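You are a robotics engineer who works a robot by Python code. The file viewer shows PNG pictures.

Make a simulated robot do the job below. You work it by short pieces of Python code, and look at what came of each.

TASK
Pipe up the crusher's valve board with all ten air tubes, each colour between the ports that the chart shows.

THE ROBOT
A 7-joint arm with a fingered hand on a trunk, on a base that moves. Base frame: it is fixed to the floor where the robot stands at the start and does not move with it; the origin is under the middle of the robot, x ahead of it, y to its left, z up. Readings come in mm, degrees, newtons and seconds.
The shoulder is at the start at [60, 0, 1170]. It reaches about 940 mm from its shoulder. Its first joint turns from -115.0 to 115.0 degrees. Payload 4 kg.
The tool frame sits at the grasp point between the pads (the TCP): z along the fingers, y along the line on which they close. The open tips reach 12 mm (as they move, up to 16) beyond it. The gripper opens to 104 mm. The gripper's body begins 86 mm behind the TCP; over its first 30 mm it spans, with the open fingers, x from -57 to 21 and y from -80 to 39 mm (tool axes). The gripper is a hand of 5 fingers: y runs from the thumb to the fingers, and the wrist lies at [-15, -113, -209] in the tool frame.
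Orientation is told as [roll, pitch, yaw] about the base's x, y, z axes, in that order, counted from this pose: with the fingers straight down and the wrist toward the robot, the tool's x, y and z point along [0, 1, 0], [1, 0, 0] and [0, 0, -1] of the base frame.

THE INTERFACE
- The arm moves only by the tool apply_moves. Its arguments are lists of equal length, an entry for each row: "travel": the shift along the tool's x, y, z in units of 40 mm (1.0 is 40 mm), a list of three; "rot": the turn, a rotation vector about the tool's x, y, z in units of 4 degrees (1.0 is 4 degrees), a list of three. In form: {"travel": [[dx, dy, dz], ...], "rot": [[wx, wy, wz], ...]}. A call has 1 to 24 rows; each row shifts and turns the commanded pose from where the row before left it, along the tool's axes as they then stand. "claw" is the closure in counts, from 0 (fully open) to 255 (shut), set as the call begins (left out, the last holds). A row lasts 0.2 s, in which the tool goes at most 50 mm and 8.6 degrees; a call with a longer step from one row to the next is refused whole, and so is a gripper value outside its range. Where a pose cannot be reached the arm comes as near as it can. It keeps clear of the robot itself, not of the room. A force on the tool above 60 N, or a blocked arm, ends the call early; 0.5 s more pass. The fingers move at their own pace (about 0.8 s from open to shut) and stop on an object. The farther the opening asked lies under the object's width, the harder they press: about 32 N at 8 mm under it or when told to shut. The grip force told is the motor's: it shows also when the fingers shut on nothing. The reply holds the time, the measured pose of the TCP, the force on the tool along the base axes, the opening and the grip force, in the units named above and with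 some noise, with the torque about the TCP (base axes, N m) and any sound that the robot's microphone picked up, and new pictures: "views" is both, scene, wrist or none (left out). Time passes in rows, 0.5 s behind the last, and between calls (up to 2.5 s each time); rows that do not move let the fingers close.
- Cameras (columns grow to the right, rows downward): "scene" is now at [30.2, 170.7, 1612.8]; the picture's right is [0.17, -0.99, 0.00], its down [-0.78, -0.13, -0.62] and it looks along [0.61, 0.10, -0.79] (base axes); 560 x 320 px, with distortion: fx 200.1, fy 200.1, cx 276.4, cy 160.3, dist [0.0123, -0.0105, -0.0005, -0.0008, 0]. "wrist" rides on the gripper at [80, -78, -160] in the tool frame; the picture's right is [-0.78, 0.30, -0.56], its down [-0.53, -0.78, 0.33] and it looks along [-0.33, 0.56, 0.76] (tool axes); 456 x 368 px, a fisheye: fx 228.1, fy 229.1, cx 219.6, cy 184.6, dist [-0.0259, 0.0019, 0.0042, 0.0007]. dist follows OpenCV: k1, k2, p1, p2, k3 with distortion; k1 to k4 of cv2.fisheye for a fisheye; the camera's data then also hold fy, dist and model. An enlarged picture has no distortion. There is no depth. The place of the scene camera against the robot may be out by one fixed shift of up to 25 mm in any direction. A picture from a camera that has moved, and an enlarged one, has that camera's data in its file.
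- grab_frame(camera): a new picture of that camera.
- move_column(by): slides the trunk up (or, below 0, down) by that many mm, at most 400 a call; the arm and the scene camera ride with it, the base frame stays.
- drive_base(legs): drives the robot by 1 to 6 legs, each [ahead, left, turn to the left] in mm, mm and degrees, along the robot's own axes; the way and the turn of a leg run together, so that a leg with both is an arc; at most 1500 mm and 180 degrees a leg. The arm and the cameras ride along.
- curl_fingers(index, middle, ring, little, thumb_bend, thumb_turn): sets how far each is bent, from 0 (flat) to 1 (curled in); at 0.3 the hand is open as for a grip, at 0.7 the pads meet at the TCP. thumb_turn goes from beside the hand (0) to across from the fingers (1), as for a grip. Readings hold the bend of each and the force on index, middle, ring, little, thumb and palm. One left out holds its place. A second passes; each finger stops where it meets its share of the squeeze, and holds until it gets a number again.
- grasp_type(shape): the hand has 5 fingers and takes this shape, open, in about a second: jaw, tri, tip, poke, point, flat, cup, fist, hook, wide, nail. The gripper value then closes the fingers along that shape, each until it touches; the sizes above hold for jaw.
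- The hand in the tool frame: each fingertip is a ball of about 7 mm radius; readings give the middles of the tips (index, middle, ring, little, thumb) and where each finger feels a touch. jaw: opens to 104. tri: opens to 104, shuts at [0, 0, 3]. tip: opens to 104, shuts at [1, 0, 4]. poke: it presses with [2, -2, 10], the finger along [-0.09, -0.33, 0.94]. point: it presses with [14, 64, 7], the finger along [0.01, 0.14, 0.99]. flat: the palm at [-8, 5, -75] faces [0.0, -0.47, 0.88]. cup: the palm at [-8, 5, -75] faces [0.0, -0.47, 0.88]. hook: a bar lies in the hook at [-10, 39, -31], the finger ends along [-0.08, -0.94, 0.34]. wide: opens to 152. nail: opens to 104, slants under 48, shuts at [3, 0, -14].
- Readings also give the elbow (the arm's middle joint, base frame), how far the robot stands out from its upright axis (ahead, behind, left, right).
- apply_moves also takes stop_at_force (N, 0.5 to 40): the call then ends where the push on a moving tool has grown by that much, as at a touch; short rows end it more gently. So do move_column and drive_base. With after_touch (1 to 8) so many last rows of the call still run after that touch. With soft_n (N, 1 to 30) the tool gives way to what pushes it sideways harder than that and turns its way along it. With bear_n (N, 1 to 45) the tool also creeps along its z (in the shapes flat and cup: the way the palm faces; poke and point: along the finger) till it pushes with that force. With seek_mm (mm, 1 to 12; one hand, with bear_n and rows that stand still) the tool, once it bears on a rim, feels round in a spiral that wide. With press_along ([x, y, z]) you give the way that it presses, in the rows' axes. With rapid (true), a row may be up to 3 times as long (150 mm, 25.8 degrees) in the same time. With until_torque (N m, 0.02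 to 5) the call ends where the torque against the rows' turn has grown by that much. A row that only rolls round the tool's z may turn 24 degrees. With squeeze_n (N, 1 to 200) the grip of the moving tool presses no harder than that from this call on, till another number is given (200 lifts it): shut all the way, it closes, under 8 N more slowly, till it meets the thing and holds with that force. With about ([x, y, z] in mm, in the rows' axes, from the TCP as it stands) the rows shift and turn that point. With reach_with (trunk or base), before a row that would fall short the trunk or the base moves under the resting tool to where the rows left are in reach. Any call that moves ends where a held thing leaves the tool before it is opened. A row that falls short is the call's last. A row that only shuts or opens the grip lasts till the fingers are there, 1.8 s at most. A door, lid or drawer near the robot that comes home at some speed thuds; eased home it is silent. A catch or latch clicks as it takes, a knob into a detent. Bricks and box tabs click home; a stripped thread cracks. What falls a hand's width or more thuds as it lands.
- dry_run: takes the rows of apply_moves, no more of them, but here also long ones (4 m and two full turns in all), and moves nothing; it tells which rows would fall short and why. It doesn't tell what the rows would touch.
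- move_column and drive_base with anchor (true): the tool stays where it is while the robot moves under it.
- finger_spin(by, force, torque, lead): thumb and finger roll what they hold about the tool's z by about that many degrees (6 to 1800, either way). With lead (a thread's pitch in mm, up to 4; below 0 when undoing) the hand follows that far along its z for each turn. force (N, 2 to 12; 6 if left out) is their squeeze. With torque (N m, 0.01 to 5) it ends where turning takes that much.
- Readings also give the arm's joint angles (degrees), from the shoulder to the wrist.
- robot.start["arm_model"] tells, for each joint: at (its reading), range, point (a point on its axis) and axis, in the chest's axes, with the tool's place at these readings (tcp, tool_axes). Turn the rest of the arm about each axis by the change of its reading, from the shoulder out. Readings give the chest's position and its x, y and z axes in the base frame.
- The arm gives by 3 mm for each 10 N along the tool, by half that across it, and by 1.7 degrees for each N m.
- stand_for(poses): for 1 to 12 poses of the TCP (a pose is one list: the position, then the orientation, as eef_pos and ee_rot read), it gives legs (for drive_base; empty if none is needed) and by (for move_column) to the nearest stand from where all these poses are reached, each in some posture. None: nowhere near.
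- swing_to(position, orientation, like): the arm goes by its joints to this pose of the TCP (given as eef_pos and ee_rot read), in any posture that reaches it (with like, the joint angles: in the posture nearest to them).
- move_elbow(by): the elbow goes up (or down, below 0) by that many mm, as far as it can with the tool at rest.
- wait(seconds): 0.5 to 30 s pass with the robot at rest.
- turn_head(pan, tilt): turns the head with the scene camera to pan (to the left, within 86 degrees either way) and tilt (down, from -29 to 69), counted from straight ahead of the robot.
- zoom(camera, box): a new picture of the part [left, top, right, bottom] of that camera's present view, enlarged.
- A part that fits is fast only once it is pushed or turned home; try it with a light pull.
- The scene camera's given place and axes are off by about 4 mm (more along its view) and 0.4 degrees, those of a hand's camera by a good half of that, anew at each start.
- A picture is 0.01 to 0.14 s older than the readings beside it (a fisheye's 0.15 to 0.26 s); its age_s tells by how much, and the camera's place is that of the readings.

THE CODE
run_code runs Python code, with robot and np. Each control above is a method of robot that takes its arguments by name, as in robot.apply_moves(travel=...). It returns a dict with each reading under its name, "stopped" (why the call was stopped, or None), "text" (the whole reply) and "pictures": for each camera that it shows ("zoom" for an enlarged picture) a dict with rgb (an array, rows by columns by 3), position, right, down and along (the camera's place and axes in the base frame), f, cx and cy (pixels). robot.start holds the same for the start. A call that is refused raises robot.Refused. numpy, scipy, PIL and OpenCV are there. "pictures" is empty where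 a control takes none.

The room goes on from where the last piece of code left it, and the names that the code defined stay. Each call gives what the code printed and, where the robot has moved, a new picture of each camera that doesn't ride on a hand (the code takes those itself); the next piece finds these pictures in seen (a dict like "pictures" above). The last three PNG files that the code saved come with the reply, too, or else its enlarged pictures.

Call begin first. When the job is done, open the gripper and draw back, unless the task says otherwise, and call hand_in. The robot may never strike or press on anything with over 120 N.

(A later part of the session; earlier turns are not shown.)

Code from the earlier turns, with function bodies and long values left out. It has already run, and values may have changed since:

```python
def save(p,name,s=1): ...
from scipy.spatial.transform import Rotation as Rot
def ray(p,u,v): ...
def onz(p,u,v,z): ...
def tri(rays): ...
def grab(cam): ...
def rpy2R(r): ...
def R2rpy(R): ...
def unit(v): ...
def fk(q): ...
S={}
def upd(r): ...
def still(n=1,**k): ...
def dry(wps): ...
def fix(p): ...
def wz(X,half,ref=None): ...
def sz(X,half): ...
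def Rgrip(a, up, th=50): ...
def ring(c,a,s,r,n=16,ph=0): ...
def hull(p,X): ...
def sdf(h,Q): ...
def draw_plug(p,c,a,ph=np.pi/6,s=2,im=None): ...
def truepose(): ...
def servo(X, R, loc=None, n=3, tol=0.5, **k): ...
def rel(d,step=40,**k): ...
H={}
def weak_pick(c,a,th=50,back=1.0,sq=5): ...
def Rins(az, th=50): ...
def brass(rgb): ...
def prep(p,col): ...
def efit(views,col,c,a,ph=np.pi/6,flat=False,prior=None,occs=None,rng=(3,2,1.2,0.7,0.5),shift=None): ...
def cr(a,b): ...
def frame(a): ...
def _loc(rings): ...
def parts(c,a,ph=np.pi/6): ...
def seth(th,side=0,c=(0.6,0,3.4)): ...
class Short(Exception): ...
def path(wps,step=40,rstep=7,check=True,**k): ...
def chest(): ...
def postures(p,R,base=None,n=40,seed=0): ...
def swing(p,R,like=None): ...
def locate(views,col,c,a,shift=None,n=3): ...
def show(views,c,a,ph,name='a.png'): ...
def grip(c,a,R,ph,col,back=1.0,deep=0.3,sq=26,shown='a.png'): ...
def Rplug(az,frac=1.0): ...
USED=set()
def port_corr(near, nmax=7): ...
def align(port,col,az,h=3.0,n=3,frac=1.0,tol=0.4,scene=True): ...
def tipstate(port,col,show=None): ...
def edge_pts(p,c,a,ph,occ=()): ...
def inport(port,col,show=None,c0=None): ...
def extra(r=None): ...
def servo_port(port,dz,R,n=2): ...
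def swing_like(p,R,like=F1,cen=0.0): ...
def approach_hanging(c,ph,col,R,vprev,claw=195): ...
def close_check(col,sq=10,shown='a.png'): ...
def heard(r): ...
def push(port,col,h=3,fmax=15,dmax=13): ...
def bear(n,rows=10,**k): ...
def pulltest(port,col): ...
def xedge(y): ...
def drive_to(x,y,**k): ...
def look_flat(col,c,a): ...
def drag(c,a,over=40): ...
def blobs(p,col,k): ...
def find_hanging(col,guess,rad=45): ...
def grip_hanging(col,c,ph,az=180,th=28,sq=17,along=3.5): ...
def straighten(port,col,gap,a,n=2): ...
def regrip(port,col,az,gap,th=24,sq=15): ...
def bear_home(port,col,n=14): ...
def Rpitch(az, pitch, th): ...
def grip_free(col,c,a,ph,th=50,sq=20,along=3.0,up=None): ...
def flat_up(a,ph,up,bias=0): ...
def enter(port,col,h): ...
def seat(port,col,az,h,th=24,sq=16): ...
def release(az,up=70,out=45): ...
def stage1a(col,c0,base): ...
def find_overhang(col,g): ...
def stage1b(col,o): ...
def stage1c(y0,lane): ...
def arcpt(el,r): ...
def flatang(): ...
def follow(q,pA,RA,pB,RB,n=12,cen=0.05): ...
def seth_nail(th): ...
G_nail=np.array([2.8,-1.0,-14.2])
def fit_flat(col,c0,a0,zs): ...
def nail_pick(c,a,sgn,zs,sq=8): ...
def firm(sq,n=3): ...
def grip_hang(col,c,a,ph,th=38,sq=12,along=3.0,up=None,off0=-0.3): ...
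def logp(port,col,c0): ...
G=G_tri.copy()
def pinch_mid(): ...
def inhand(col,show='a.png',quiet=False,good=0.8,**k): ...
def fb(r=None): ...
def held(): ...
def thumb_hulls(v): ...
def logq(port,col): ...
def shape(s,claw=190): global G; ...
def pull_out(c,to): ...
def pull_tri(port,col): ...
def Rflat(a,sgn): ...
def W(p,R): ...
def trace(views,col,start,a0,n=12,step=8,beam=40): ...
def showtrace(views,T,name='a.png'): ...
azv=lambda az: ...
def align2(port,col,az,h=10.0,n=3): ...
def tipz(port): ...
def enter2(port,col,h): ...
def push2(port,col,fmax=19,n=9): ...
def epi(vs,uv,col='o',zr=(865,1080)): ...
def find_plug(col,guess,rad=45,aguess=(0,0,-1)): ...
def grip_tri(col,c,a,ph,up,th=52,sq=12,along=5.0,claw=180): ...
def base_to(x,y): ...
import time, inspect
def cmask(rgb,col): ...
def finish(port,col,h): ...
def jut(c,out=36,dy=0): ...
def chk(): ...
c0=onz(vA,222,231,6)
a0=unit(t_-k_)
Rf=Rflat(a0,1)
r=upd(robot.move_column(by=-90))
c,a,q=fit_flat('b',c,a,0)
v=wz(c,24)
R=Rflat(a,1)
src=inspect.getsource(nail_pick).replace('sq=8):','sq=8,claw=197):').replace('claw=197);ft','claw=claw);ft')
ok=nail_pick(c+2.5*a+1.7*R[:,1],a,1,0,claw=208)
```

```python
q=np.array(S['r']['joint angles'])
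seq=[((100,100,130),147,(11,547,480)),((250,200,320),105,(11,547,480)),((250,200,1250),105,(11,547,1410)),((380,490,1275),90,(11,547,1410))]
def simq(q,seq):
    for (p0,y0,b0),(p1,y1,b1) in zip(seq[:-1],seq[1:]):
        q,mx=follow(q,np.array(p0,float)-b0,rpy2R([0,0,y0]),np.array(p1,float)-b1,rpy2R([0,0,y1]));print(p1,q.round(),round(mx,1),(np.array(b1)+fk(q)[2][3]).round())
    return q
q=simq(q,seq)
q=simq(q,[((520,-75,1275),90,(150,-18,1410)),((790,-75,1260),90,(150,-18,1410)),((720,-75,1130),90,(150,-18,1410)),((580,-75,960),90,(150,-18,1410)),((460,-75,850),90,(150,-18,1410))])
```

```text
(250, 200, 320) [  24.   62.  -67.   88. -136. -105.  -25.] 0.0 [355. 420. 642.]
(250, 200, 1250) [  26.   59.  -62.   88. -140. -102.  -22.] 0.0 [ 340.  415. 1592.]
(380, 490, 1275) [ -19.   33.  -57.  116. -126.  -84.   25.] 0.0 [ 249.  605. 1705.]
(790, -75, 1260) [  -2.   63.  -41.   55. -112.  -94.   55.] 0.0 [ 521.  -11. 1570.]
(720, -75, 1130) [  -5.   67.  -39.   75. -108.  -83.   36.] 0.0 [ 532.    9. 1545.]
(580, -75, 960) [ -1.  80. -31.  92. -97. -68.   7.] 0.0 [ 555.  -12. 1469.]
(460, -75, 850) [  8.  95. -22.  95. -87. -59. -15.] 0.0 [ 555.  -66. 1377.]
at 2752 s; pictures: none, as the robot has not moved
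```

```python
chk()
path([([230,170,270],rpy2R([0,0,110]))],step=25);chk()
for by in (400,400,128): r=upd(robot.move_column(by=by));chk()
path([([300,330,1250],rpy2R([0,0,100])),([380,490,1275],rpy2R([0,0,90]))],step=35);chk()
r=drive_to(60,-18);chk();print(S['p'])
r=drive_to(150,-18);chk();print(S['p'])
path([([785,-75,1262],rpy2R([0,0,90]))],step=30);chk();still(3)
path([([770,-75,1215],S['R']),([720,-75,1130],S['R']),([600,-75,980],S['R']),([520,-75,880],S['R'])],step=18);chk()
save(wz(S['p']+S['R']@G_nail,30),'b.png');save(sz(np.array([650,-75,860.]),45),'a.png')
```

```text
w 6.8 gf 8.0 tips [4.8, 8.9, -12.6]  [3.1, -12.9, -15.4] ff 7.0 0.0 6.7 F [-0.4, 0.1, 0.4]
  w 5.9 gf 7.5 tips [4.8, 8.9, -12.6]  [4.6, -12.7, -15.4] ff 7.0 0.1 6.4 F [-0.3, 0.8, -0.4]
  w 5.9 gf 7.8 tips [4.8, 8.9, -12.6]  [4.6, -12.7, -15.4] ff 6.9 0.0 6.8 F [-1.3, -0.4, 0.5]
  w 5.9 gf 7.6 tips [4.8, 8.9, -12.6]  [4.6, -12.7, -15.4] ff 6.9 0.0 6.8 F [0.1, 0.3, -0.2]
  w 5.8 gf 7.9 tips [4.2, 9.1, -13.2]  [4.6, -12.7, -15.4] ff 8.0 0.1 7.7 F [0.9, 0.2, 0.4]
  w 5.8 gf 8.2 tips [4.2, 9.1, -13.2]  [4.6, -12.7, -15.4] ff 7.8 0.0 7.7 F [0.9, 0.0, 0.1]
  w 5.9 gf 7.7 tips [3.2, 8.6, -13.4]  [2.7, -13.3, -15.0] ff 8.4 0.0 8.6 F [-0.7, 0.2, 0.2]
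[ 425.2  -77.  1275.3]
  w 5.9 gf 7.8 tips [3.2, 8.6, -13.4]  [2.7, -13.3, -15.0] ff 8.2 0.1 8.7 F [-0.6, 0.0, -0.1]
[ 513.6  -73.2 1276.3]
  w 5.9 gf 7.9 tips [3.3, 9.4, -13.5]  [2.7, -13.3, -15.0] ff 7.8 0.1 8.1 F [0.3, -0.6, -0.1]
  w 5.9 gf 8.0 tips [3.3, 9.4, -13.5]  [2.7, -13.3, -15.0] ff 7.8 0.0 8.1 F [0.3, -1.0, -0.4]
at 2788 s; pictures: scene, b.png, a.png
```

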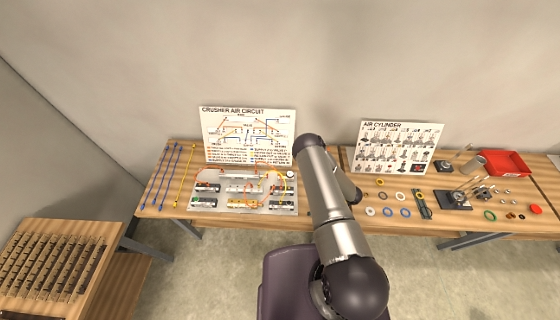

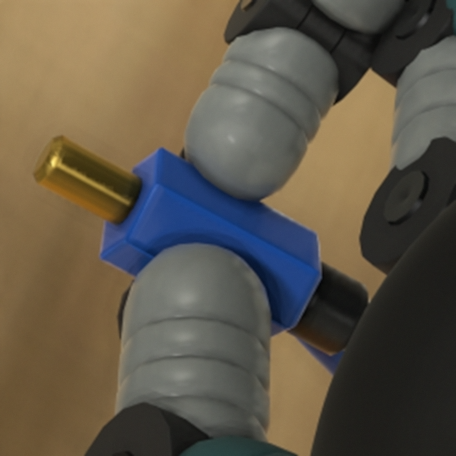

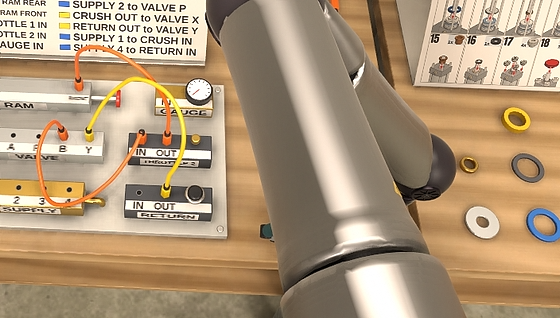

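```python
r=base_to(30,20);chk()
path([([436,-75,862],S['R']),([436,-75,838],S['R'])],step=12);chk()
still(4,claw=185);rel([-5,0,40],step=10);rel([-20,0,50],step=20)
r=upd(robot.move_column(by=-1));shape('tri',180)
save(fix(grab('wrist')),'a.png');save(sz(np.array([550,-75,850.]),40),'b.png');print(chest()[0],S['r']['joint angles'])
```

```text
w 5.9 gf 7.5 tips [3.3, 9.4, -13.5]  [2.7, -13.3, -15.0] ff 7.8 0.0 8.0 F [-0.1, 0.2, 0.0]
  w 5.9 gf 8.4 tips [3.3, 9.4, -13.5]  [2.7, -13.3, -15.0] ff 7.9 0.0 8.1 F [-0.3, -1.1, -0.5]
[  31.6   19.  1398.1] [-4.1, 90.5, -41.7, 94.5, -86.0, -79.0, -2.3]
at 2802 s; pictures: scene, a.png, b.png
```

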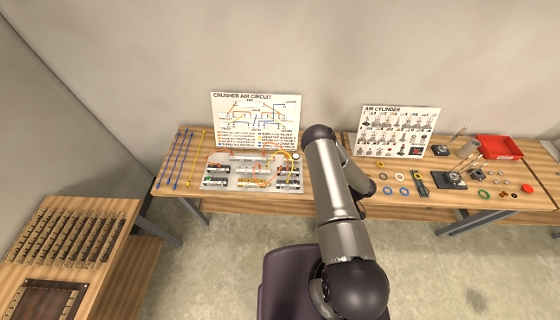

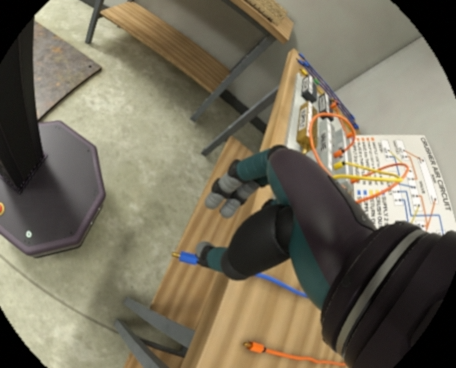

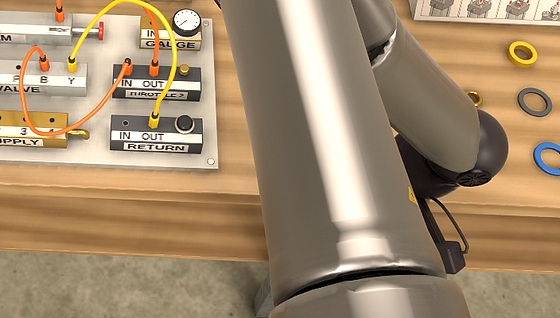

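```python
path([([390,-110,930],Rins(180,40))],step=25)
r=upd(robot.move_column(by=-110,anchor=True));r=base_to(10,110);still(3);print(S['r']['joint angles'],S['p'])
save(fix(grab('wrist')),'a.png');save(sz(np.array([550,-75,850.]),40),'b.png')
c,a,ph=find_plug('b',[458,-75,830],30);print(xedge(c[1])-c[0])
```

```text
[18.4, 81.4, -48.8, 104.6, -80.4, -100.0, -46.7] [ 389.1 -113.5  929.3]
Traceback (most recent call last):
  File "code284", line 4, in <module>
    c,a,ph=find_plug('b',[458,-75,830],30);print(xedge(c[1])-c[0])
           ~~~~~~~~~^^^^^^^^^^^^^^^^^^^^^^
  File "code226", line 15, in find_plug
    save(np.hstack([v['rgb'],cv2.resize(s_['rgb'],(803,456))]),'a.png');raise Exception('not found %s'%(best,))
                                                                        ^^^^^^^^^^^^^^^^^^^^^^^^^^^^^^^^^^^^^^^
Exception: not found None
at 2810 s; pictures: scene, b.png, a.png
```

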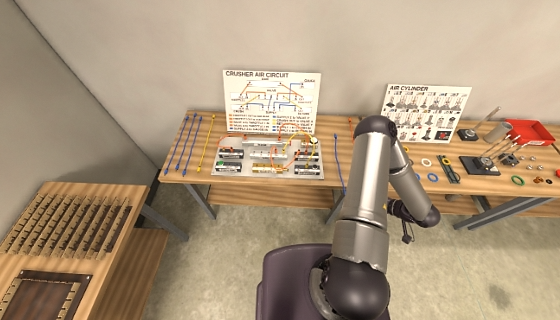

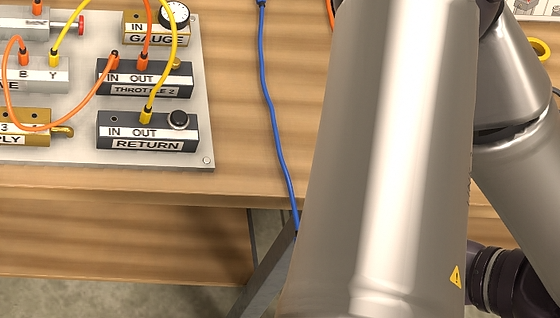

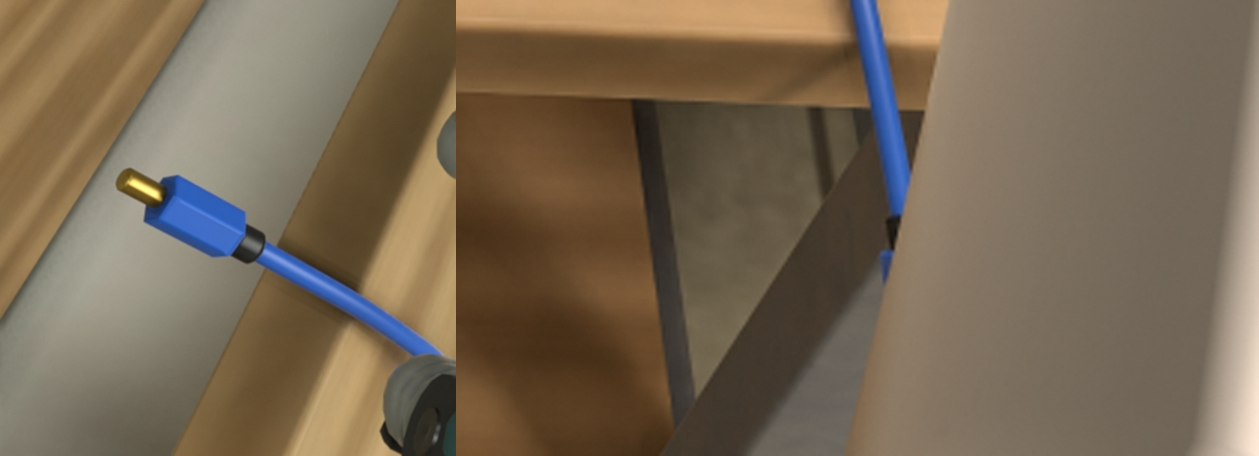

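```python
print(S['r']['elbow']);r=upd(robot.move_elbow(by=-60));print(S['r']['joint angles'],S['r']['elbow'])
if S['r']['joint angles'][0]<25:
    r=upd(robot.move_elbow(by=120));print(S['r']['joint angles'],S['r']['elbow'])
still(2)
```

```text
[396.3, -2.9, 1333.8]
[11.9, 88.2, -58.1, 105.6, -72.9, -110.5, -43.9] [410.6, 34.9, 1277.3]
[31.1, 69.1, -33.0, 105.4, -94.0, -83.6, -47.1] [348.4, -61.4, 1397.3]
at 2813 s; pictures: scene
```

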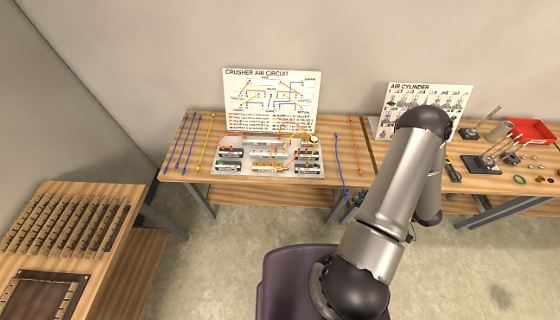

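```python
c,a,ph=find_plug('b',[440,-78,835],25,(-1,0,-0.5));print(xedge(c[1])-c[0])
for th in (36,40):
    R=Rgrip(a,[0,0,1],th);p=c-4*a-R@G
    print(th,R2rpy(R),[(p+R@np.array(t)).round().tolist() for t in S['r']['fingertips']], dry([([440,-80,930],R),(p,R)])[:200])
```

```text
plug c [441.15 -86.29 829.32] a [-0.88 -0.11 -0.46] q [0.98 0.84] shift [-0.    0.   -0.88 -0.06]
53.514848019181045
36 [26.84  0.   97.31] [[433.0, -65.0, 835.0], [449.0, -63.0, 827.0], [493.0, -87.0, 872.0], [506.0, -87.0, 873.0], [448.0, -109.0, 832.0]] every row is in reach
fingertips at the last pose, as now bent (base frame): [[435.0, -64.0, 836.0], [451.0, -62.0, 828.0], [495.0, -86.0, 873.0], [508.0, -86.0, 874.0], [449.0, -108.0, 832.0]]
40 [22.84 -0.   97.31] [[433.0, -65.0, 835.0], [450.0, -63.0, 827.0], [490.0, -87.0, 876.0], [503.0, -88.0, 877.0], [448.0, -109.0, 832.0]] every row is in reach
fingertips at the last pose, as now bent (base frame): [[435.0, -64.0, 835.0], [451.0, -62.0, 828.0], [492.0, -87.0, 876.0], [505.0, -86.0, 879.0], [449.0, -108.0, 833.0]]
at 2813 s; pictures: scene, c.png
```

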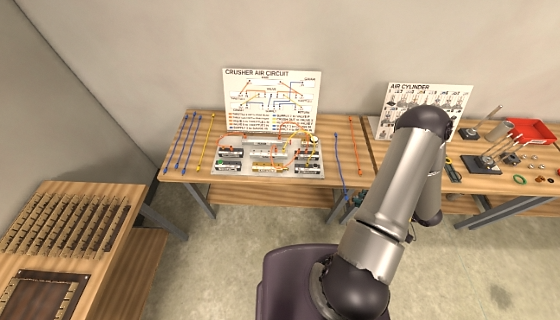

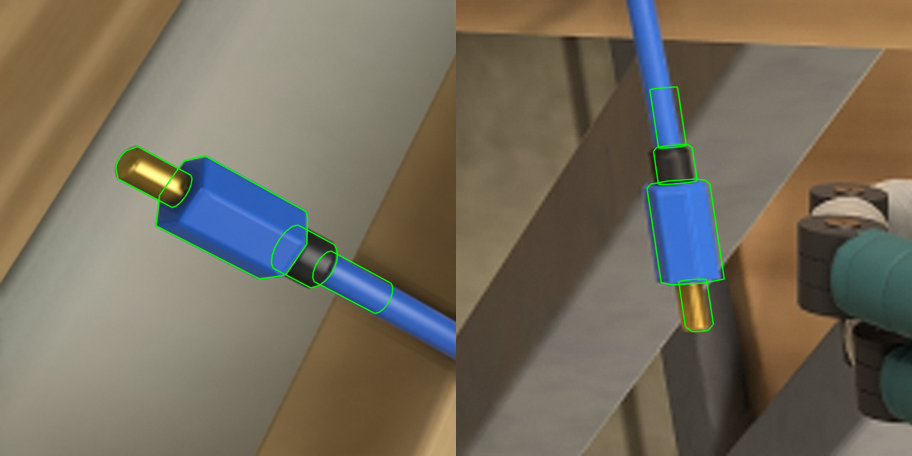

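```python
def guard_to(c,a,up,th,along=4.0):
    R=Rgrip(a,up,th);al_=R.T@a;d=R@unit(cr(al_,(0,1,0)));g=c-along*a
    path([(g-70*d-R@G,R)],step=25,claw=180);servo(g-25*d,R,n=1,step=12)
    r=rel(26*d,step=5,stop_at_force=2.0);print('guard',r['stopped'],r['contact_force'],(g-truepose()[0]-truepose()[1]@G)@d)
    im=sz(c+[20,0,15],14);save(im,'a.png')
    rel(-20*d,step=10);return not r['stopped']
path([([420,-90,935],rpy2R([0,0,95]))],step=25)
free=guard_to(c,a,[0,0,1],40);print(free,S['r']['joint angles'])
```

```text
STOPPED: stopped in row 6: the force on the tool changed by as much as was asked; the commanded pose now lies on the row's line, as far along as the tool got
guard stopped in row 6: the force on the tool changed by as much as was asked; the commanded pose now lies on the row's line, as far along as the tool got [-0.6, -0.5, 0.8] 2.1574928552048345
False [10.6, 90.5, -42.6, 60.6, -121.2, -92.2, 30.6]
at 2823 s; pictures: scene, a.png
```

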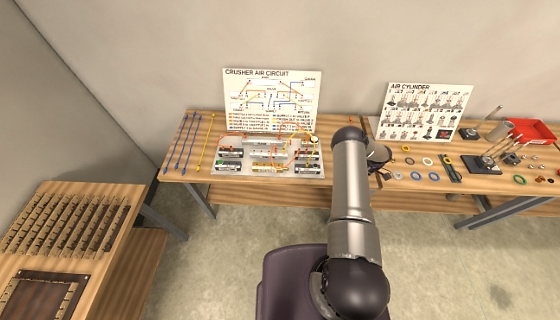

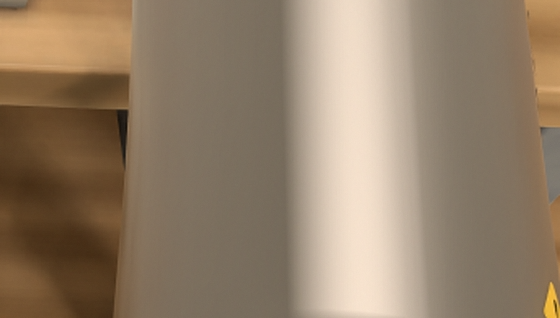

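```python
src=inspect.getsource(grip_tri)
src=src.replace('claw=180):','claw=180,deep=2.0):').replace('g=c-along*a;','g=c-along*a+deep*d;').replace('abs(q@d)<1.5','abs(q@d+deep)<1.0').replace('0.65*d*(q@d)','0.65*d*(q@d+deep)')
exec(src);GRIP_SRC=src
ok=grip_tri('b',c,a,ph,up=[0,0,1],th=45,along=4.0,deep=2.0);print(ok,S['r']['joint angles'])
```

```text
rpy [17.84  0.   97.31]
  open: along 2.8 off -2.5 y 0.5 q 0.97 moved [ 0.76  1.44 -1.  ] F [0.18, 0.17, 0.33]
  w 5.5 gf 8.1 tips [9.0, 9.3, 4.5] [-9.6, 7.3, 3.2] [-0.8, -10.9, 2.7] ff 5.6 2.3 7.9 F [0.03, -0.06, 0.18]
inhand c [ 3.39 -0.19  5.97] theta 41.7 side -10.9 along 4.5 off -1.1 world a [-0.82 -0.29 -0.49] q 0.87
True [11.1, 91.7, -41.1, 60.2, -118.5, -88.7, 28.0]
at 2831 s; pictures: scene, b.png, c.png
```

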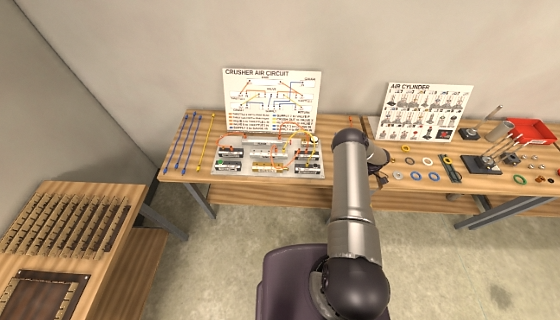

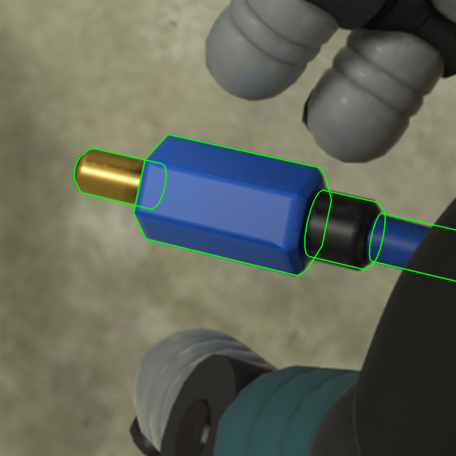

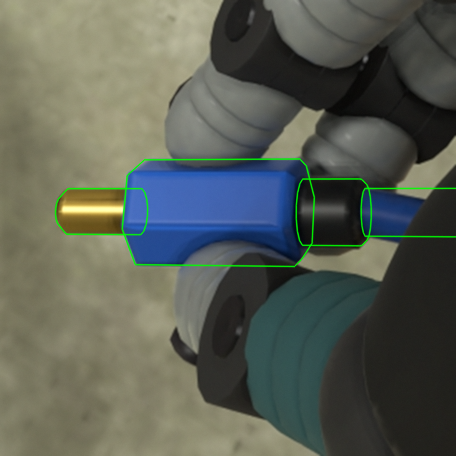

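```python
path([W([500,-80,930],rpy2R([15,0,90])),W([600,-75,1080],rpy2R([5,0,85]))],step=18);chk();inhand('b',None)
r=upd(robot.move_column(by=100));chk()
path([W([650,-75,1235],rpy2R([0,0,70]))],step=18);chk();ims=[]
for i in range(3):
    still(15);chk();inhand('b',None);ims.append(H['im'])
save(np.hstack(ims),'c.png');save(fix(grab('wrist')),'a.png')
```

```text
w 5.4 gf 8.6 tips [9.0, 9.3, 4.5] [-9.0, 6.1, 2.7] [-1.2, -11.1, 0.8] ff 5.9 2.8 7.7 F [0.9, 0.7, 0.2]
inhand c [ 3.72 -0.65  5.87] theta 43.3 side -11.1 along 5.4 off -0.5 world a [-0.74 -0.12 -0.66] q 0.69
  w 5.4 gf 8.6 tips [9.0, 9.3, 4.5] [-9.0, 6.1, 2.7] [-1.2, -11.1, 0.8] ff 5.9 3.1 7.8 F [-0.1, -0.6, -0.8]
  w 5.4 gf 8.8 tips [9.0, 9.3, 4.5] [-9.0, 6.1, 2.7] [-1.2, -11.1, 0.8] ff 5.9 3.1 7.8 F [0.0, -0.4, -0.3]
  w 5.3 gf 8.6 tips [9.0, 9.3, 4.5] [-9.0, 6.1, 2.7] [-1.2, -11.1, 0.8] ff 5.9 3.1 7.8 F [0.02, 0.1, -0.43]
inhand c [ 3.67 -0.54  6.19] theta 44.8 side -12.5 along 5.6 off -0.0 world a [-0.72  0.03 -0.69] q 0.69
  w 4.7 gf 8.4 tips [9.0, 9.3, 4.5] [-9.0, 6.1, 2.7] [-0.6, -11.6, 3.4] ff 5.6 3.8 7.7 F [-0.02, 0.12, -0.14]
inhand c [ 3.63 -0.48  7.12] theta 44.7 side -10.7 along 5.1 off -0.2 world a [-0.71  0.06 -0.7 ] q 0.68
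  w 4.3 gf 8.0 tips [9.4, 8.7, 5.4] [-9.0, 6.1, 2.7] [-0.6, -11.6, 3.4] ff 4.9 3.6 7.6 F [0.23, 0.1, -0.32]
inhand c [ 3.91 -0.29  7.17] theta 44.7 side -13.3 along 5.0 off -0.4 world a [-0.72  0.02 -0.69] q 0.69
at 2851 s; pictures: scene, c.png, a.png
```

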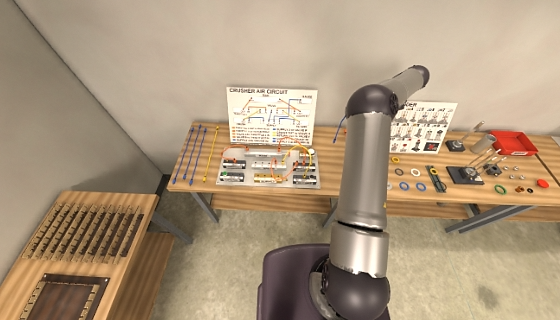

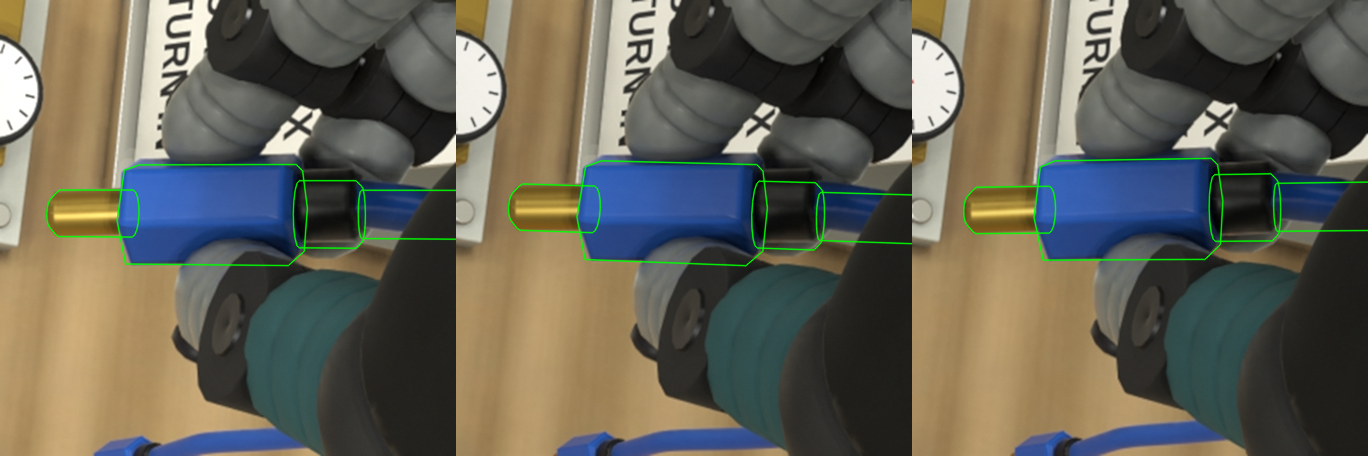

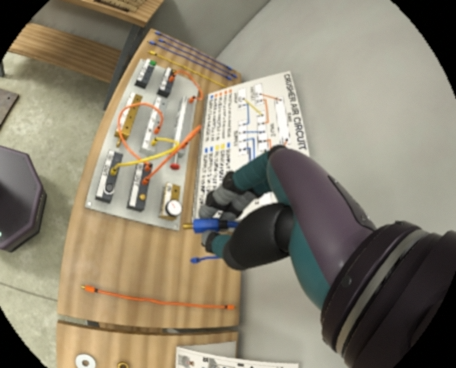

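```python
path([W([600,-65,1275],rpy2R([0,0,35])),W([520,-50,1275],rpy2R([0,0,-10])),W([440,0,1275],rpy2R([0,0,-10]))],step=22,rstep=6);chk();print(S['r']['joint angles'])
r=base_to(10,290);chk()
path([W([430,90,1150],rpy2R([0,0,-10]))],step=25);chk()
r=upd(robot.move_column(by=-62));chk()
path([W([430,200,1020],rpy2R([-5,0,-5]))],step=20);chk();print(chest()[0],S['r']['joint angles'])
inhand('b',None,good=0.6)
R1=Rplug(92);Rm=Rot.from_rotvec(0.5*Rot.from_matrix(R1@S['R'].T).as_rotvec()).as_matrix()@S['R']
path([W([510,175,1015],Rm),W([565,150,985],R1),W([580,140,945],R1)],step=12,rstep=4);chk();still(2);print(S['r']['joint angles'])
inhand('b','c.png',good=0.6);save(sz(np.array([580,138,925.]),12),'b.png');save(fix(grab('wrist')),'a.png')
```

```text
w 4.3 gf 8.5 tips [8.7, 9.9, 4.8] [-9.0, 6.1, 2.7] [-0.6, -11.6, 3.4] ff 6.1 4.3 8.0 F [0.1, 0.3, 0.5]
[-55.2, 21.3, -86.6, 130.2, -104.5, -30.8, 103.4]
  w 4.3 gf 8.6 tips [8.5, 8.8, 4.9] [-8.7, 8.2, 2.6] [-0.6, -11.6, 3.4] ff 6.0 4.3 7.9 F [0.7, 0.5, -0.5]
  w 4.3 gf 8.2 tips [8.5, 8.8, 4.9] [-8.7, 8.2, 2.6] [-0.6, -11.6, 3.4] ff 5.9 4.2 7.7 F [0.6, 0.8, -0.4]
  w 4.3 gf 8.3 tips [8.5, 8.8, 4.9] [-8.7, 8.2, 2.6] [-0.6, -11.6, 3.4] ff 5.9 4.2 7.8 F [-0.7, 1.4, -0.2]
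  w 3.1 gf 8.2 tips [9.6, 9.0, 4.9] [-10.1, 7.8, 4.7] [-1.9, -10.4, 3.5] ff 5.7 2.5 7.8 F [0.5, -0.2, 0.2]
[  11.4  289.3 1318.7] [-26.6, 55.9, -45.5, 134.4, -33.3, -46.4, 45.9]
inhand c [4.15 0.02 7.08] theta 50.9 side -17.7 along 5.5 off -0.8 world a [-0.24  0.71 -0.66] q 0.62
  w 2.7 gf 10.4 tips [8.8, 7.8, 3.3] [-8.3, 4.0, 2.3] [-1.9, -7.4, 1.4] ff 5.8 0.1 6.7 F [1.1, -0.2, -1.4]
[-51.0, 103.7, -53.0, 101.5, 52.3, -25.8, 0.8]
inhand c [3.44 2.12 8.15] theta 10.3 side -4.6 along 5.6 off -2.4 world a [ 0.17 -0.64 -0.74] q 0.64
at 2877 s; pictures: scene, c.png, b.png, a.png
```

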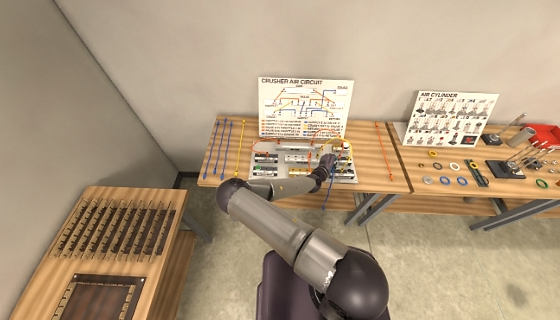

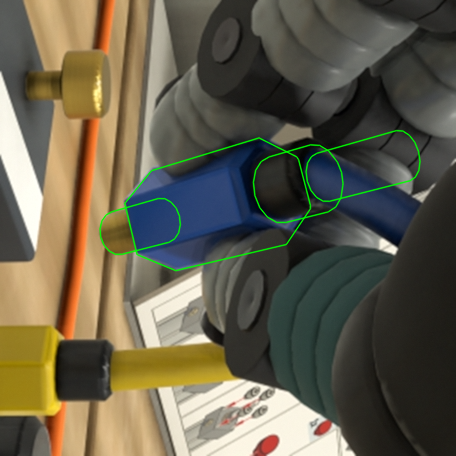

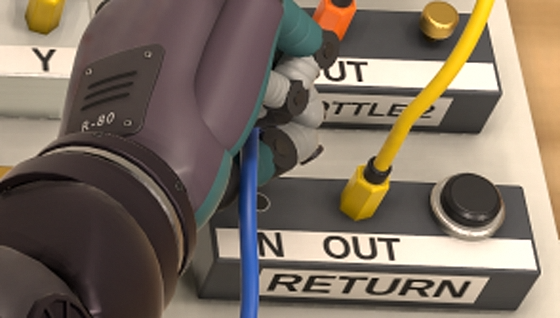

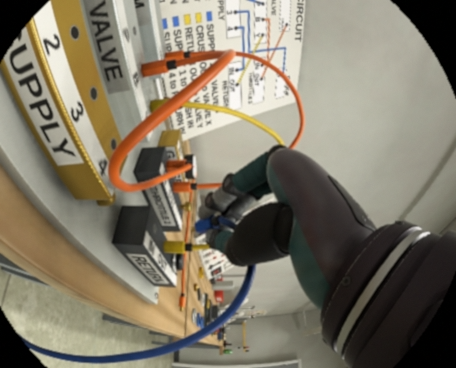

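```python
v=H['v']; p,R=v['p'],v['R']; mid=pinch_mid(); print(mid); res=[]
for th in (-10,5,20):
    for ph in (0,0.35,0.7):
        t=np.radians(th);a_=np.array([np.sin(t),-0.1,np.cos(t)])
        def prior(cc,aa):
            cl=R.T@(cc-p);al=R.T@aa;q=cl+al*((mid-cl)@al)
            return np.array([(q[1]-mid[1])/2.5,(q-mid)@unit(cr(al,(0,1,0)))/3.5])
        o=efit([v],'b',p+R@(mid+[1,1,3]),R@unit(a_),ph,prior=prior,occs=[thumb_hulls(v)]);res.append(o)
        al=R.T@o[1];print(th,ph,R.T@(o[0]-p),'th %.1f side %.1f'%(np.degrees(np.arctan2(al[0],al[2])),np.degrees(np.arcsin(al[1]))),o[2],o[3])
res.sort(key=lambda o:-o[3][0]);save(np.hstack([draw_plug(v,*o[:3],s=1) for o in res[:3]]),'a.png')
```

```text
[0.06 0.43 2.95]
-10 0 [4.11 2.03 7.13] th 9.3 side -5.9 0.3580475935963482 [0.7962713837623596]
-10 0.35 [-0.85  6.13 23.7 ] th -5.4 side 12.4 0.2197152127561363 [0.6111111044883728]
-10 0.7 [4.2  1.95 6.89] th 9.3 side -6.0 1.402084707757367 [0.8088904023170471]
5 0 [4.09 2.05 7.17] th 9.3 side -5.9 0.35757332848031165 [0.8002275824546814]
5 0.35 [4.1  2.04 7.13] th 9.3 side -5.9 0.35909587653982816 [0.7959800362586975]
5 0.7 [4.11 2.04 7.13] th 9.3 side -5.9 0.35936827128233817 [0.7957729697227478]
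20 0 [4.11 2.04 7.13] th 9.3 side -5.9 0.35761946863922806 [0.7983477115631104]
20 0.35 [4.09 2.05 7.15] th 9.3 side -5.9 0.3574900147266571 [0.8015312552452087]
20 0.7 [4.16 1.97 6.99] th 9.3 side -5.9 0.35400025931470924 [0.7980032563209534]
at 2877 s; pictures: a.png
```

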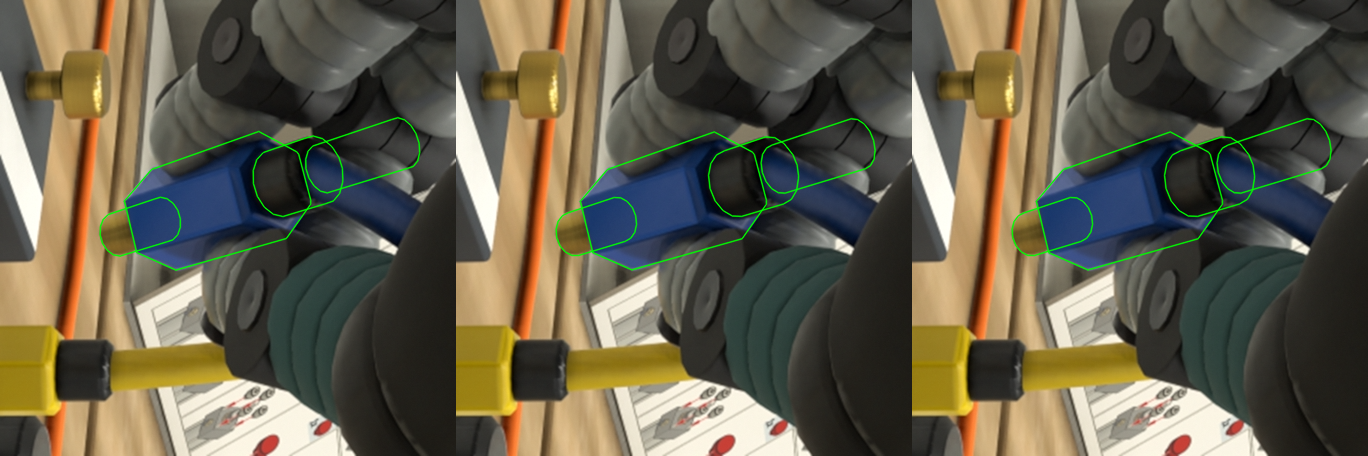

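```python
INH_SRC=inspect.getsource(inhand).replace("(q[1]-mid[1])/1.0,(q-mid)@unit(cr(al,(0,1,0)))/1.2]","(q[1]-mid[1])/PRI[0],(q-mid)@unit(cr(al,(0,1,0)))/PRI[1]]");PRI=[2.0,2.5];exec(INH_SRC)
o=res[0];H.update(c=R.T@(o[0]-p),a=R.T@o[1],ph=o[2])
path([W([580,139,940],Rplug(118))],step=10,rstep=4);chk();still(2);print(S['r']['joint angles'])
h=align2('Rin','b',118);print(h,S['r']['mean force']);fb();save(fix(grab('wrist')),'b.png')
```

```text
w 0.1 gf 12.6 tips [10.9, 8.2, 6.1] [-8.6, 3.5, 1.9] [-3.0, -7.4, 1.8] ff 10.0 0.1 13.5 F [-0.4, 0.0, -0.8]
[-7.8, 78.2, -45.1, 97.7, -48.6, -64.2, 36.7]
tip-port [-0.35  1.52 18.87] tilt 7.8 th 2.2 side -3.9 along 6.1 q 0.78 7 F [0.08, 0.07, -0.66]
tip-port [0.64 0.16 9.71] tilt 1.7 th 0.7 side -3.3 along 5.5 q 0.80 7 F [0.07, -0.23, -0.36]
final tip-port [-0.21 -0.2   2.6 ] 7
2.6044745424167104 [0.01, 0.3, -0.43]
  w 0.1 gf 12.4 tips [10.9, 8.2, 6.1] [-8.6, 3.5, 1.9] [-3.0, -7.4, 1.8] ff 9.8 0.1 14.1 F [0.01, 0.3, -0.43]
at 2898 s; pictures: scene, a.png, b.png
```

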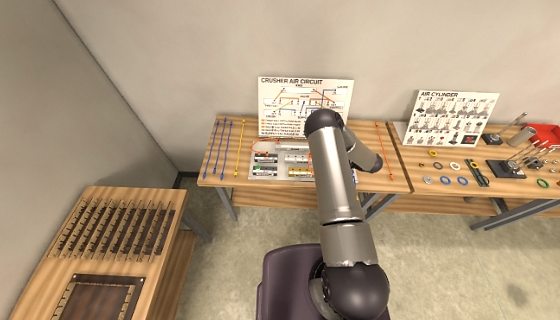

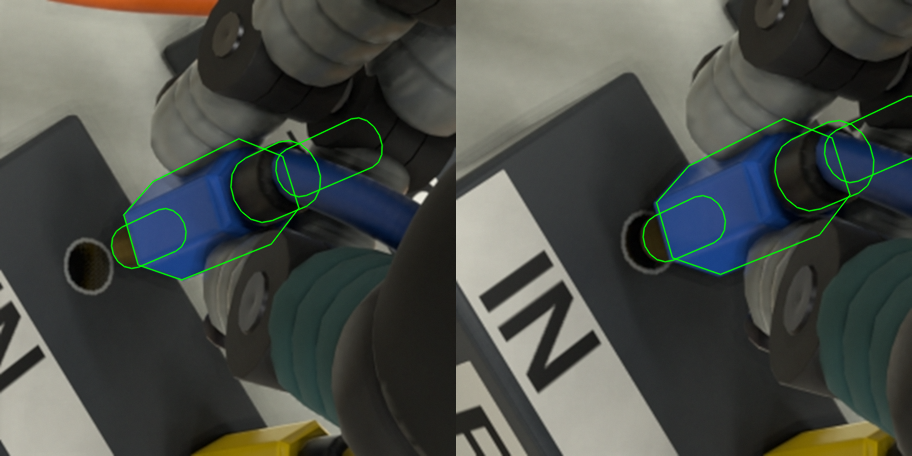

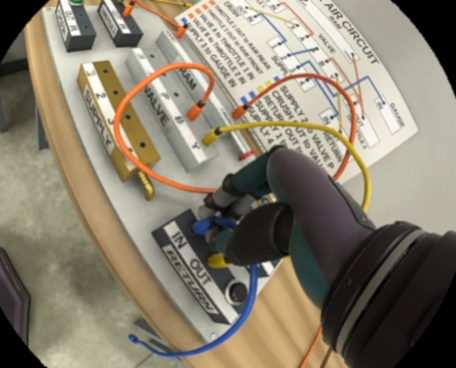

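```python
def finish(port,col,h):
    gap,a=enter2(port,col,h)
    if not(gap<8.3 and a[2]<-0.975 and held()): print('NOT ENTERED WELL');return False
    sn,gap=push2(port,col)
    if not sn or gap>2.0: print('NO SNAP',sn,gap);return False
    g=pull_tri(port,col);print('pull',S['r']['mean force'],g)
    return g<2.0 and S['r']['mean force'][2]<-2.5
ok=finish('Rin','b',h);print(ok)
```

```text
depth 0.6 [-0.18  0.3   1.18]
  depth 1.0 [-0.22  0.67  2.26]
  depth 2.4 [0.   0.04 3.62]
  depth 3.8 [-0.5   0.12  4.41]
  gap 5.2 a [ 0.01 -0.02 -1.  ] q 0.81 F [-0.49, 0.42, 3.98] G-axis [ 0.12 -3.43  6.68] []
  w 0.1 gf 11.7 tips [11.1, 8.6, 5.1] [-8.6, 3.5, 1.9] [-3.0, -7.4, 1.8] ff 10.2 0.0 14.4 F [-0.49, 0.42, 3.98]
  push [-0.71  0.3   4.63] []
  push [-0.51  0.    7.93] []
  push [ 0.19 -1.4  10.83] []
  push [-0.01  0.4   9.23] ['heard: snap']
  gap 0.2 a [-0.03  0.   -1.  ] q 0.86 F [-0.2, -0.15, 9.17] G-axis [ 1.03 -3.55  5.07] []
  w 0.1 gf 11.8 tips [11.1, 8.6, 5.1] [-8.6, 3.5, 1.9] [-3.0, -7.4, 1.8] ff 11.2 0.1 15.5 F [-0.2, -0.15, 9.17]
  gap 0.1 a [ 0.03 -0.01 -1.  ] q 0.93 F [1.04, 0.17, -5.2] G-axis [ 0.9  -3.62  6.77] []
pull [1.04, 0.17, -5.2] 0.10945641705995968
True
at 2913 s; pictures: scene, b.png, c.png
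```

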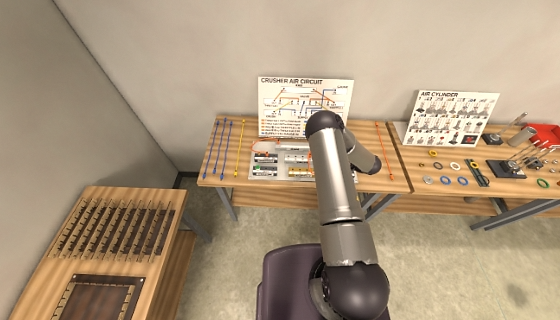

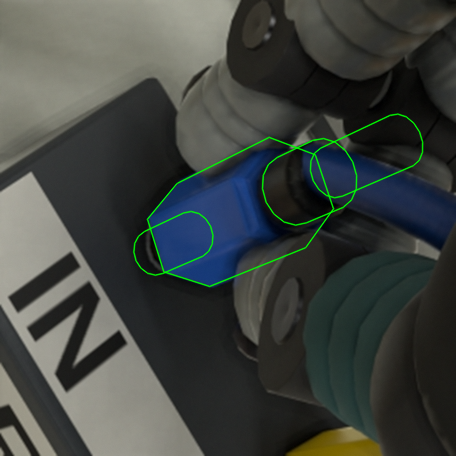

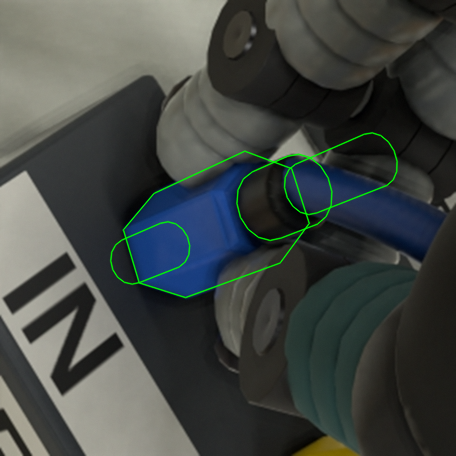

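```python
rel([0,0,-1.5]);still(4,claw=190);USED.add('Rin');fb()
rel(azv(118)*6+[0,0,25],step=5);print(S['r']['contact_force'])
rel(azv(130)*25+[0,0,40],step=10);print(S['r']['contact_force'])
rel([-60,20,60],step=20);print(S['p'],S['r']['contact_force'])
w=fix(grab('wrist'));save(w,'a.png')
```

```text
w 27.0 gf 0.1 tips [9.0, 19.5, 4.0] [-9.0, 20.3, 4.0] [0.5, -22.1, 3.1] ff 0.1 0.0 0.0 F [0.07, -0.11, -0.28]
[0.7, -0.7, -0.6]
[0.1, 0.0, 0.1]
[ 502.5  177.2 1038.6] [-0.2, 0.3, 0.5]
at 2921 s; pictures: scene, a.png
```

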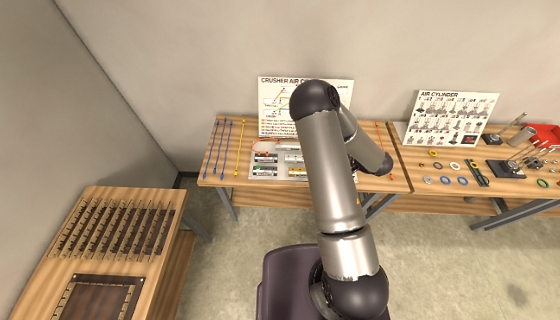

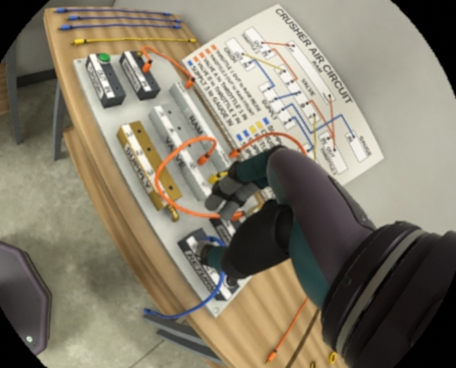

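```python
w0=w
rel([-60,-40,70],step=30);r=drive_to(10,170)
r=swing_like([420,0,1100],Rins(180,40));print(S['p'],S['r']['joint angles'],r['stopped'])
path([([385,0,1000],Rins(180,45))],step=35)
r=upd(robot.move_column(by=-190));still(2)
w=fix(grab('wrist'));save(w,'a.png');s=sz(np.array([470,60,760.]),45);save(s,'b.png')
```

```text
[ 420.1   -1.9 1098.9] [50.7, 38.7, -0.7, 117.1, -115.8, -60.5, -26.9] None
at 2931 s; pictures: scene, a.png, b.png
```

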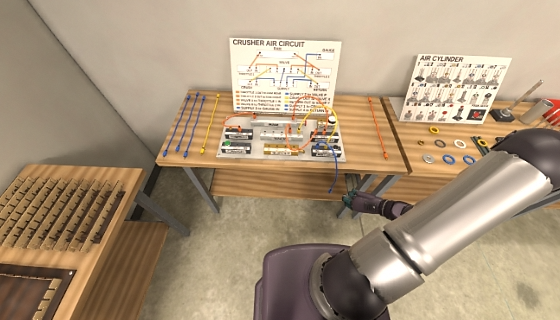

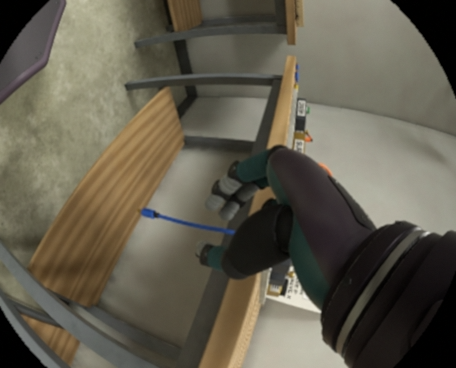

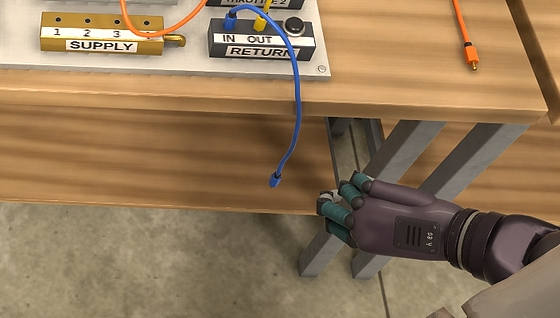

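```python
X,e=tri([ray(w,150,214),ray(s,276,180)]);print(X,e)
path([([400,X[1]-15,X[2]+60],Rins(180,45))],step=25,claw=180);still(3)
c,a,ph=find_plug('b',X,25);print(c,a,xedge(c[1])-c[0])
if xedge(c[1])-c[0]>18:
    ok=grip_tri('b',c,a,ph,up=[-1,0,0],th=48,along=4.5,deep=0.6);print(ok)
```

```text
[482.76  42.66 672.89] [0.19277787035533808, 0.1927778703553426]
plug c [484.94  43.89 669.74] a [-0. -0. -1.] q [0.98 0.67] shift [ 0.   -0.    0.2  -0.03]
[484.94  43.89 669.74] [-0. -0. -1.] 14.93527339397076
at 2933 s; pictures: scene, c.png
```

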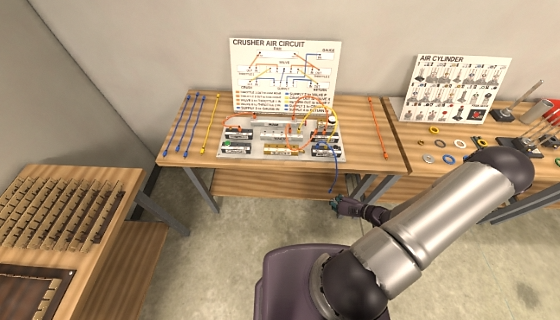

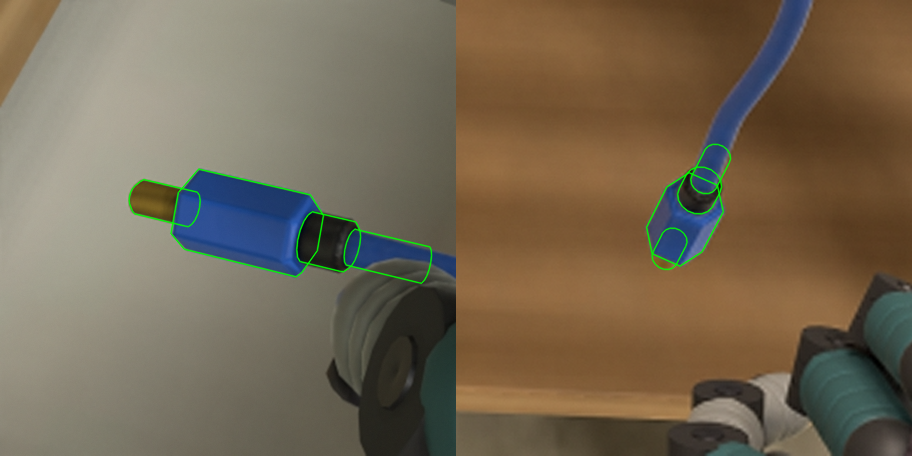

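```python
ok=grip_tri('b',c,a,ph,up=[-1,0,0],th=48,along=4.5,deep=0.6);print(ok)
```

```text
rpy [-47.83   0.06  90.  ]
  open: along 5.9 off -0.0 y -0.3 q 0.98 moved [ 0.45 -0.04  0.39] F [-0.4, 0.11, -0.17]
  open: along 4.4 off 0.1 y -0.0 q 1.00 moved [ 0.01 -0.3   0.28] F [0.13, 0.66, 0.0]
  w 6.7 gf 12.0 tips [7.9, 9.9, 3.4] [-9.0, 7.7, 3.5] [0.0, -11.7, 3.7] ff 5.5 5.1 11.2 F [-0.11, -0.15, 0.17]
inhand c [ 2.89 -0.04  6.15] theta 45.7 side 0.8 along 4.1 off -0.4 world a [ 0.03  0.01 -1.  ] q 0.93
True
at 2943 s; pictures: scene, b.png, c.png
```

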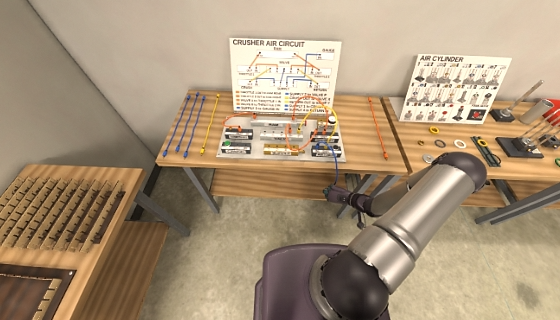

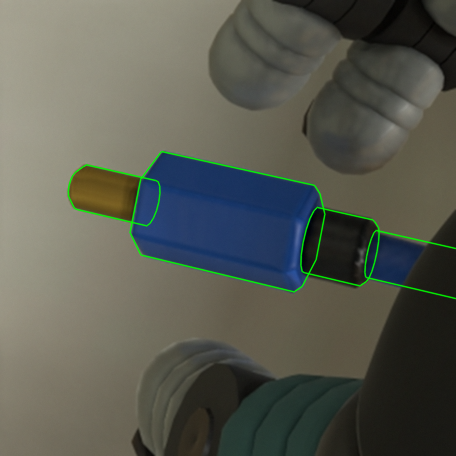

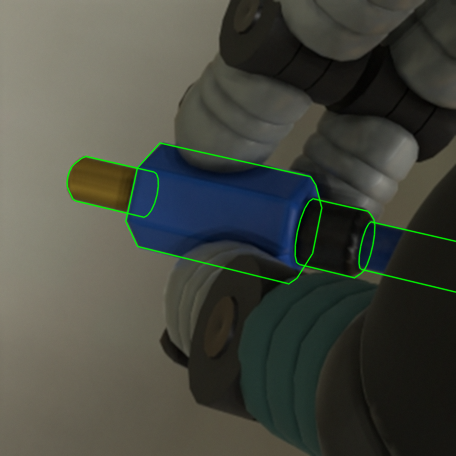

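```python
R=Rplug(180)
path([W([445,50,690],R)],step=10,rstep=3);chk()
r=upd(robot.move_column(by=180));chk()
path([W([435,110,950],R),W([450,220,1010],R),W([560,237,1010],R)],step=15);chk();still(2)
inhand('b','c.png');save(sz(np.array([560,160,960.]),45),'b.png');save(fix(grab('wrist')),'a.png');print(S['r']['joint angles'])
```

```text
w 6.7 gf 12.1 tips [7.9, 9.9, 3.4] [-9.0, 7.7, 3.5] [0.0, -11.7, 3.7] ff 5.5 5.0 11.1 F [-0.2, 0.0, 0.3]
  w 6.7 gf 11.6 tips [7.9, 9.9, 3.4] [-9.0, 7.7, 3.5] [0.0, -11.7, 3.7] ff 5.6 4.8 11.2 F [0.0, 0.2, 0.1]
  w 6.9 gf 12.1 tips [7.9, 9.9, 3.4] [-9.0, 7.7, 3.5] [1.2, -12.0, 3.1] ff 5.6 5.1 11.0 F [0.2, 0.6, -0.4]
inhand c [2.84 0.22 6.31] theta 43.3 side 0.9 along 4.2 off -0.0 world a [ 0.04  0.01 -1.  ] q 0.91
[37.1, 60.9, 33.6, 115.3, -61.2, -26.1, -68.4]
at 2953 s; pictures: scene, c.png, b.png, a.png
```

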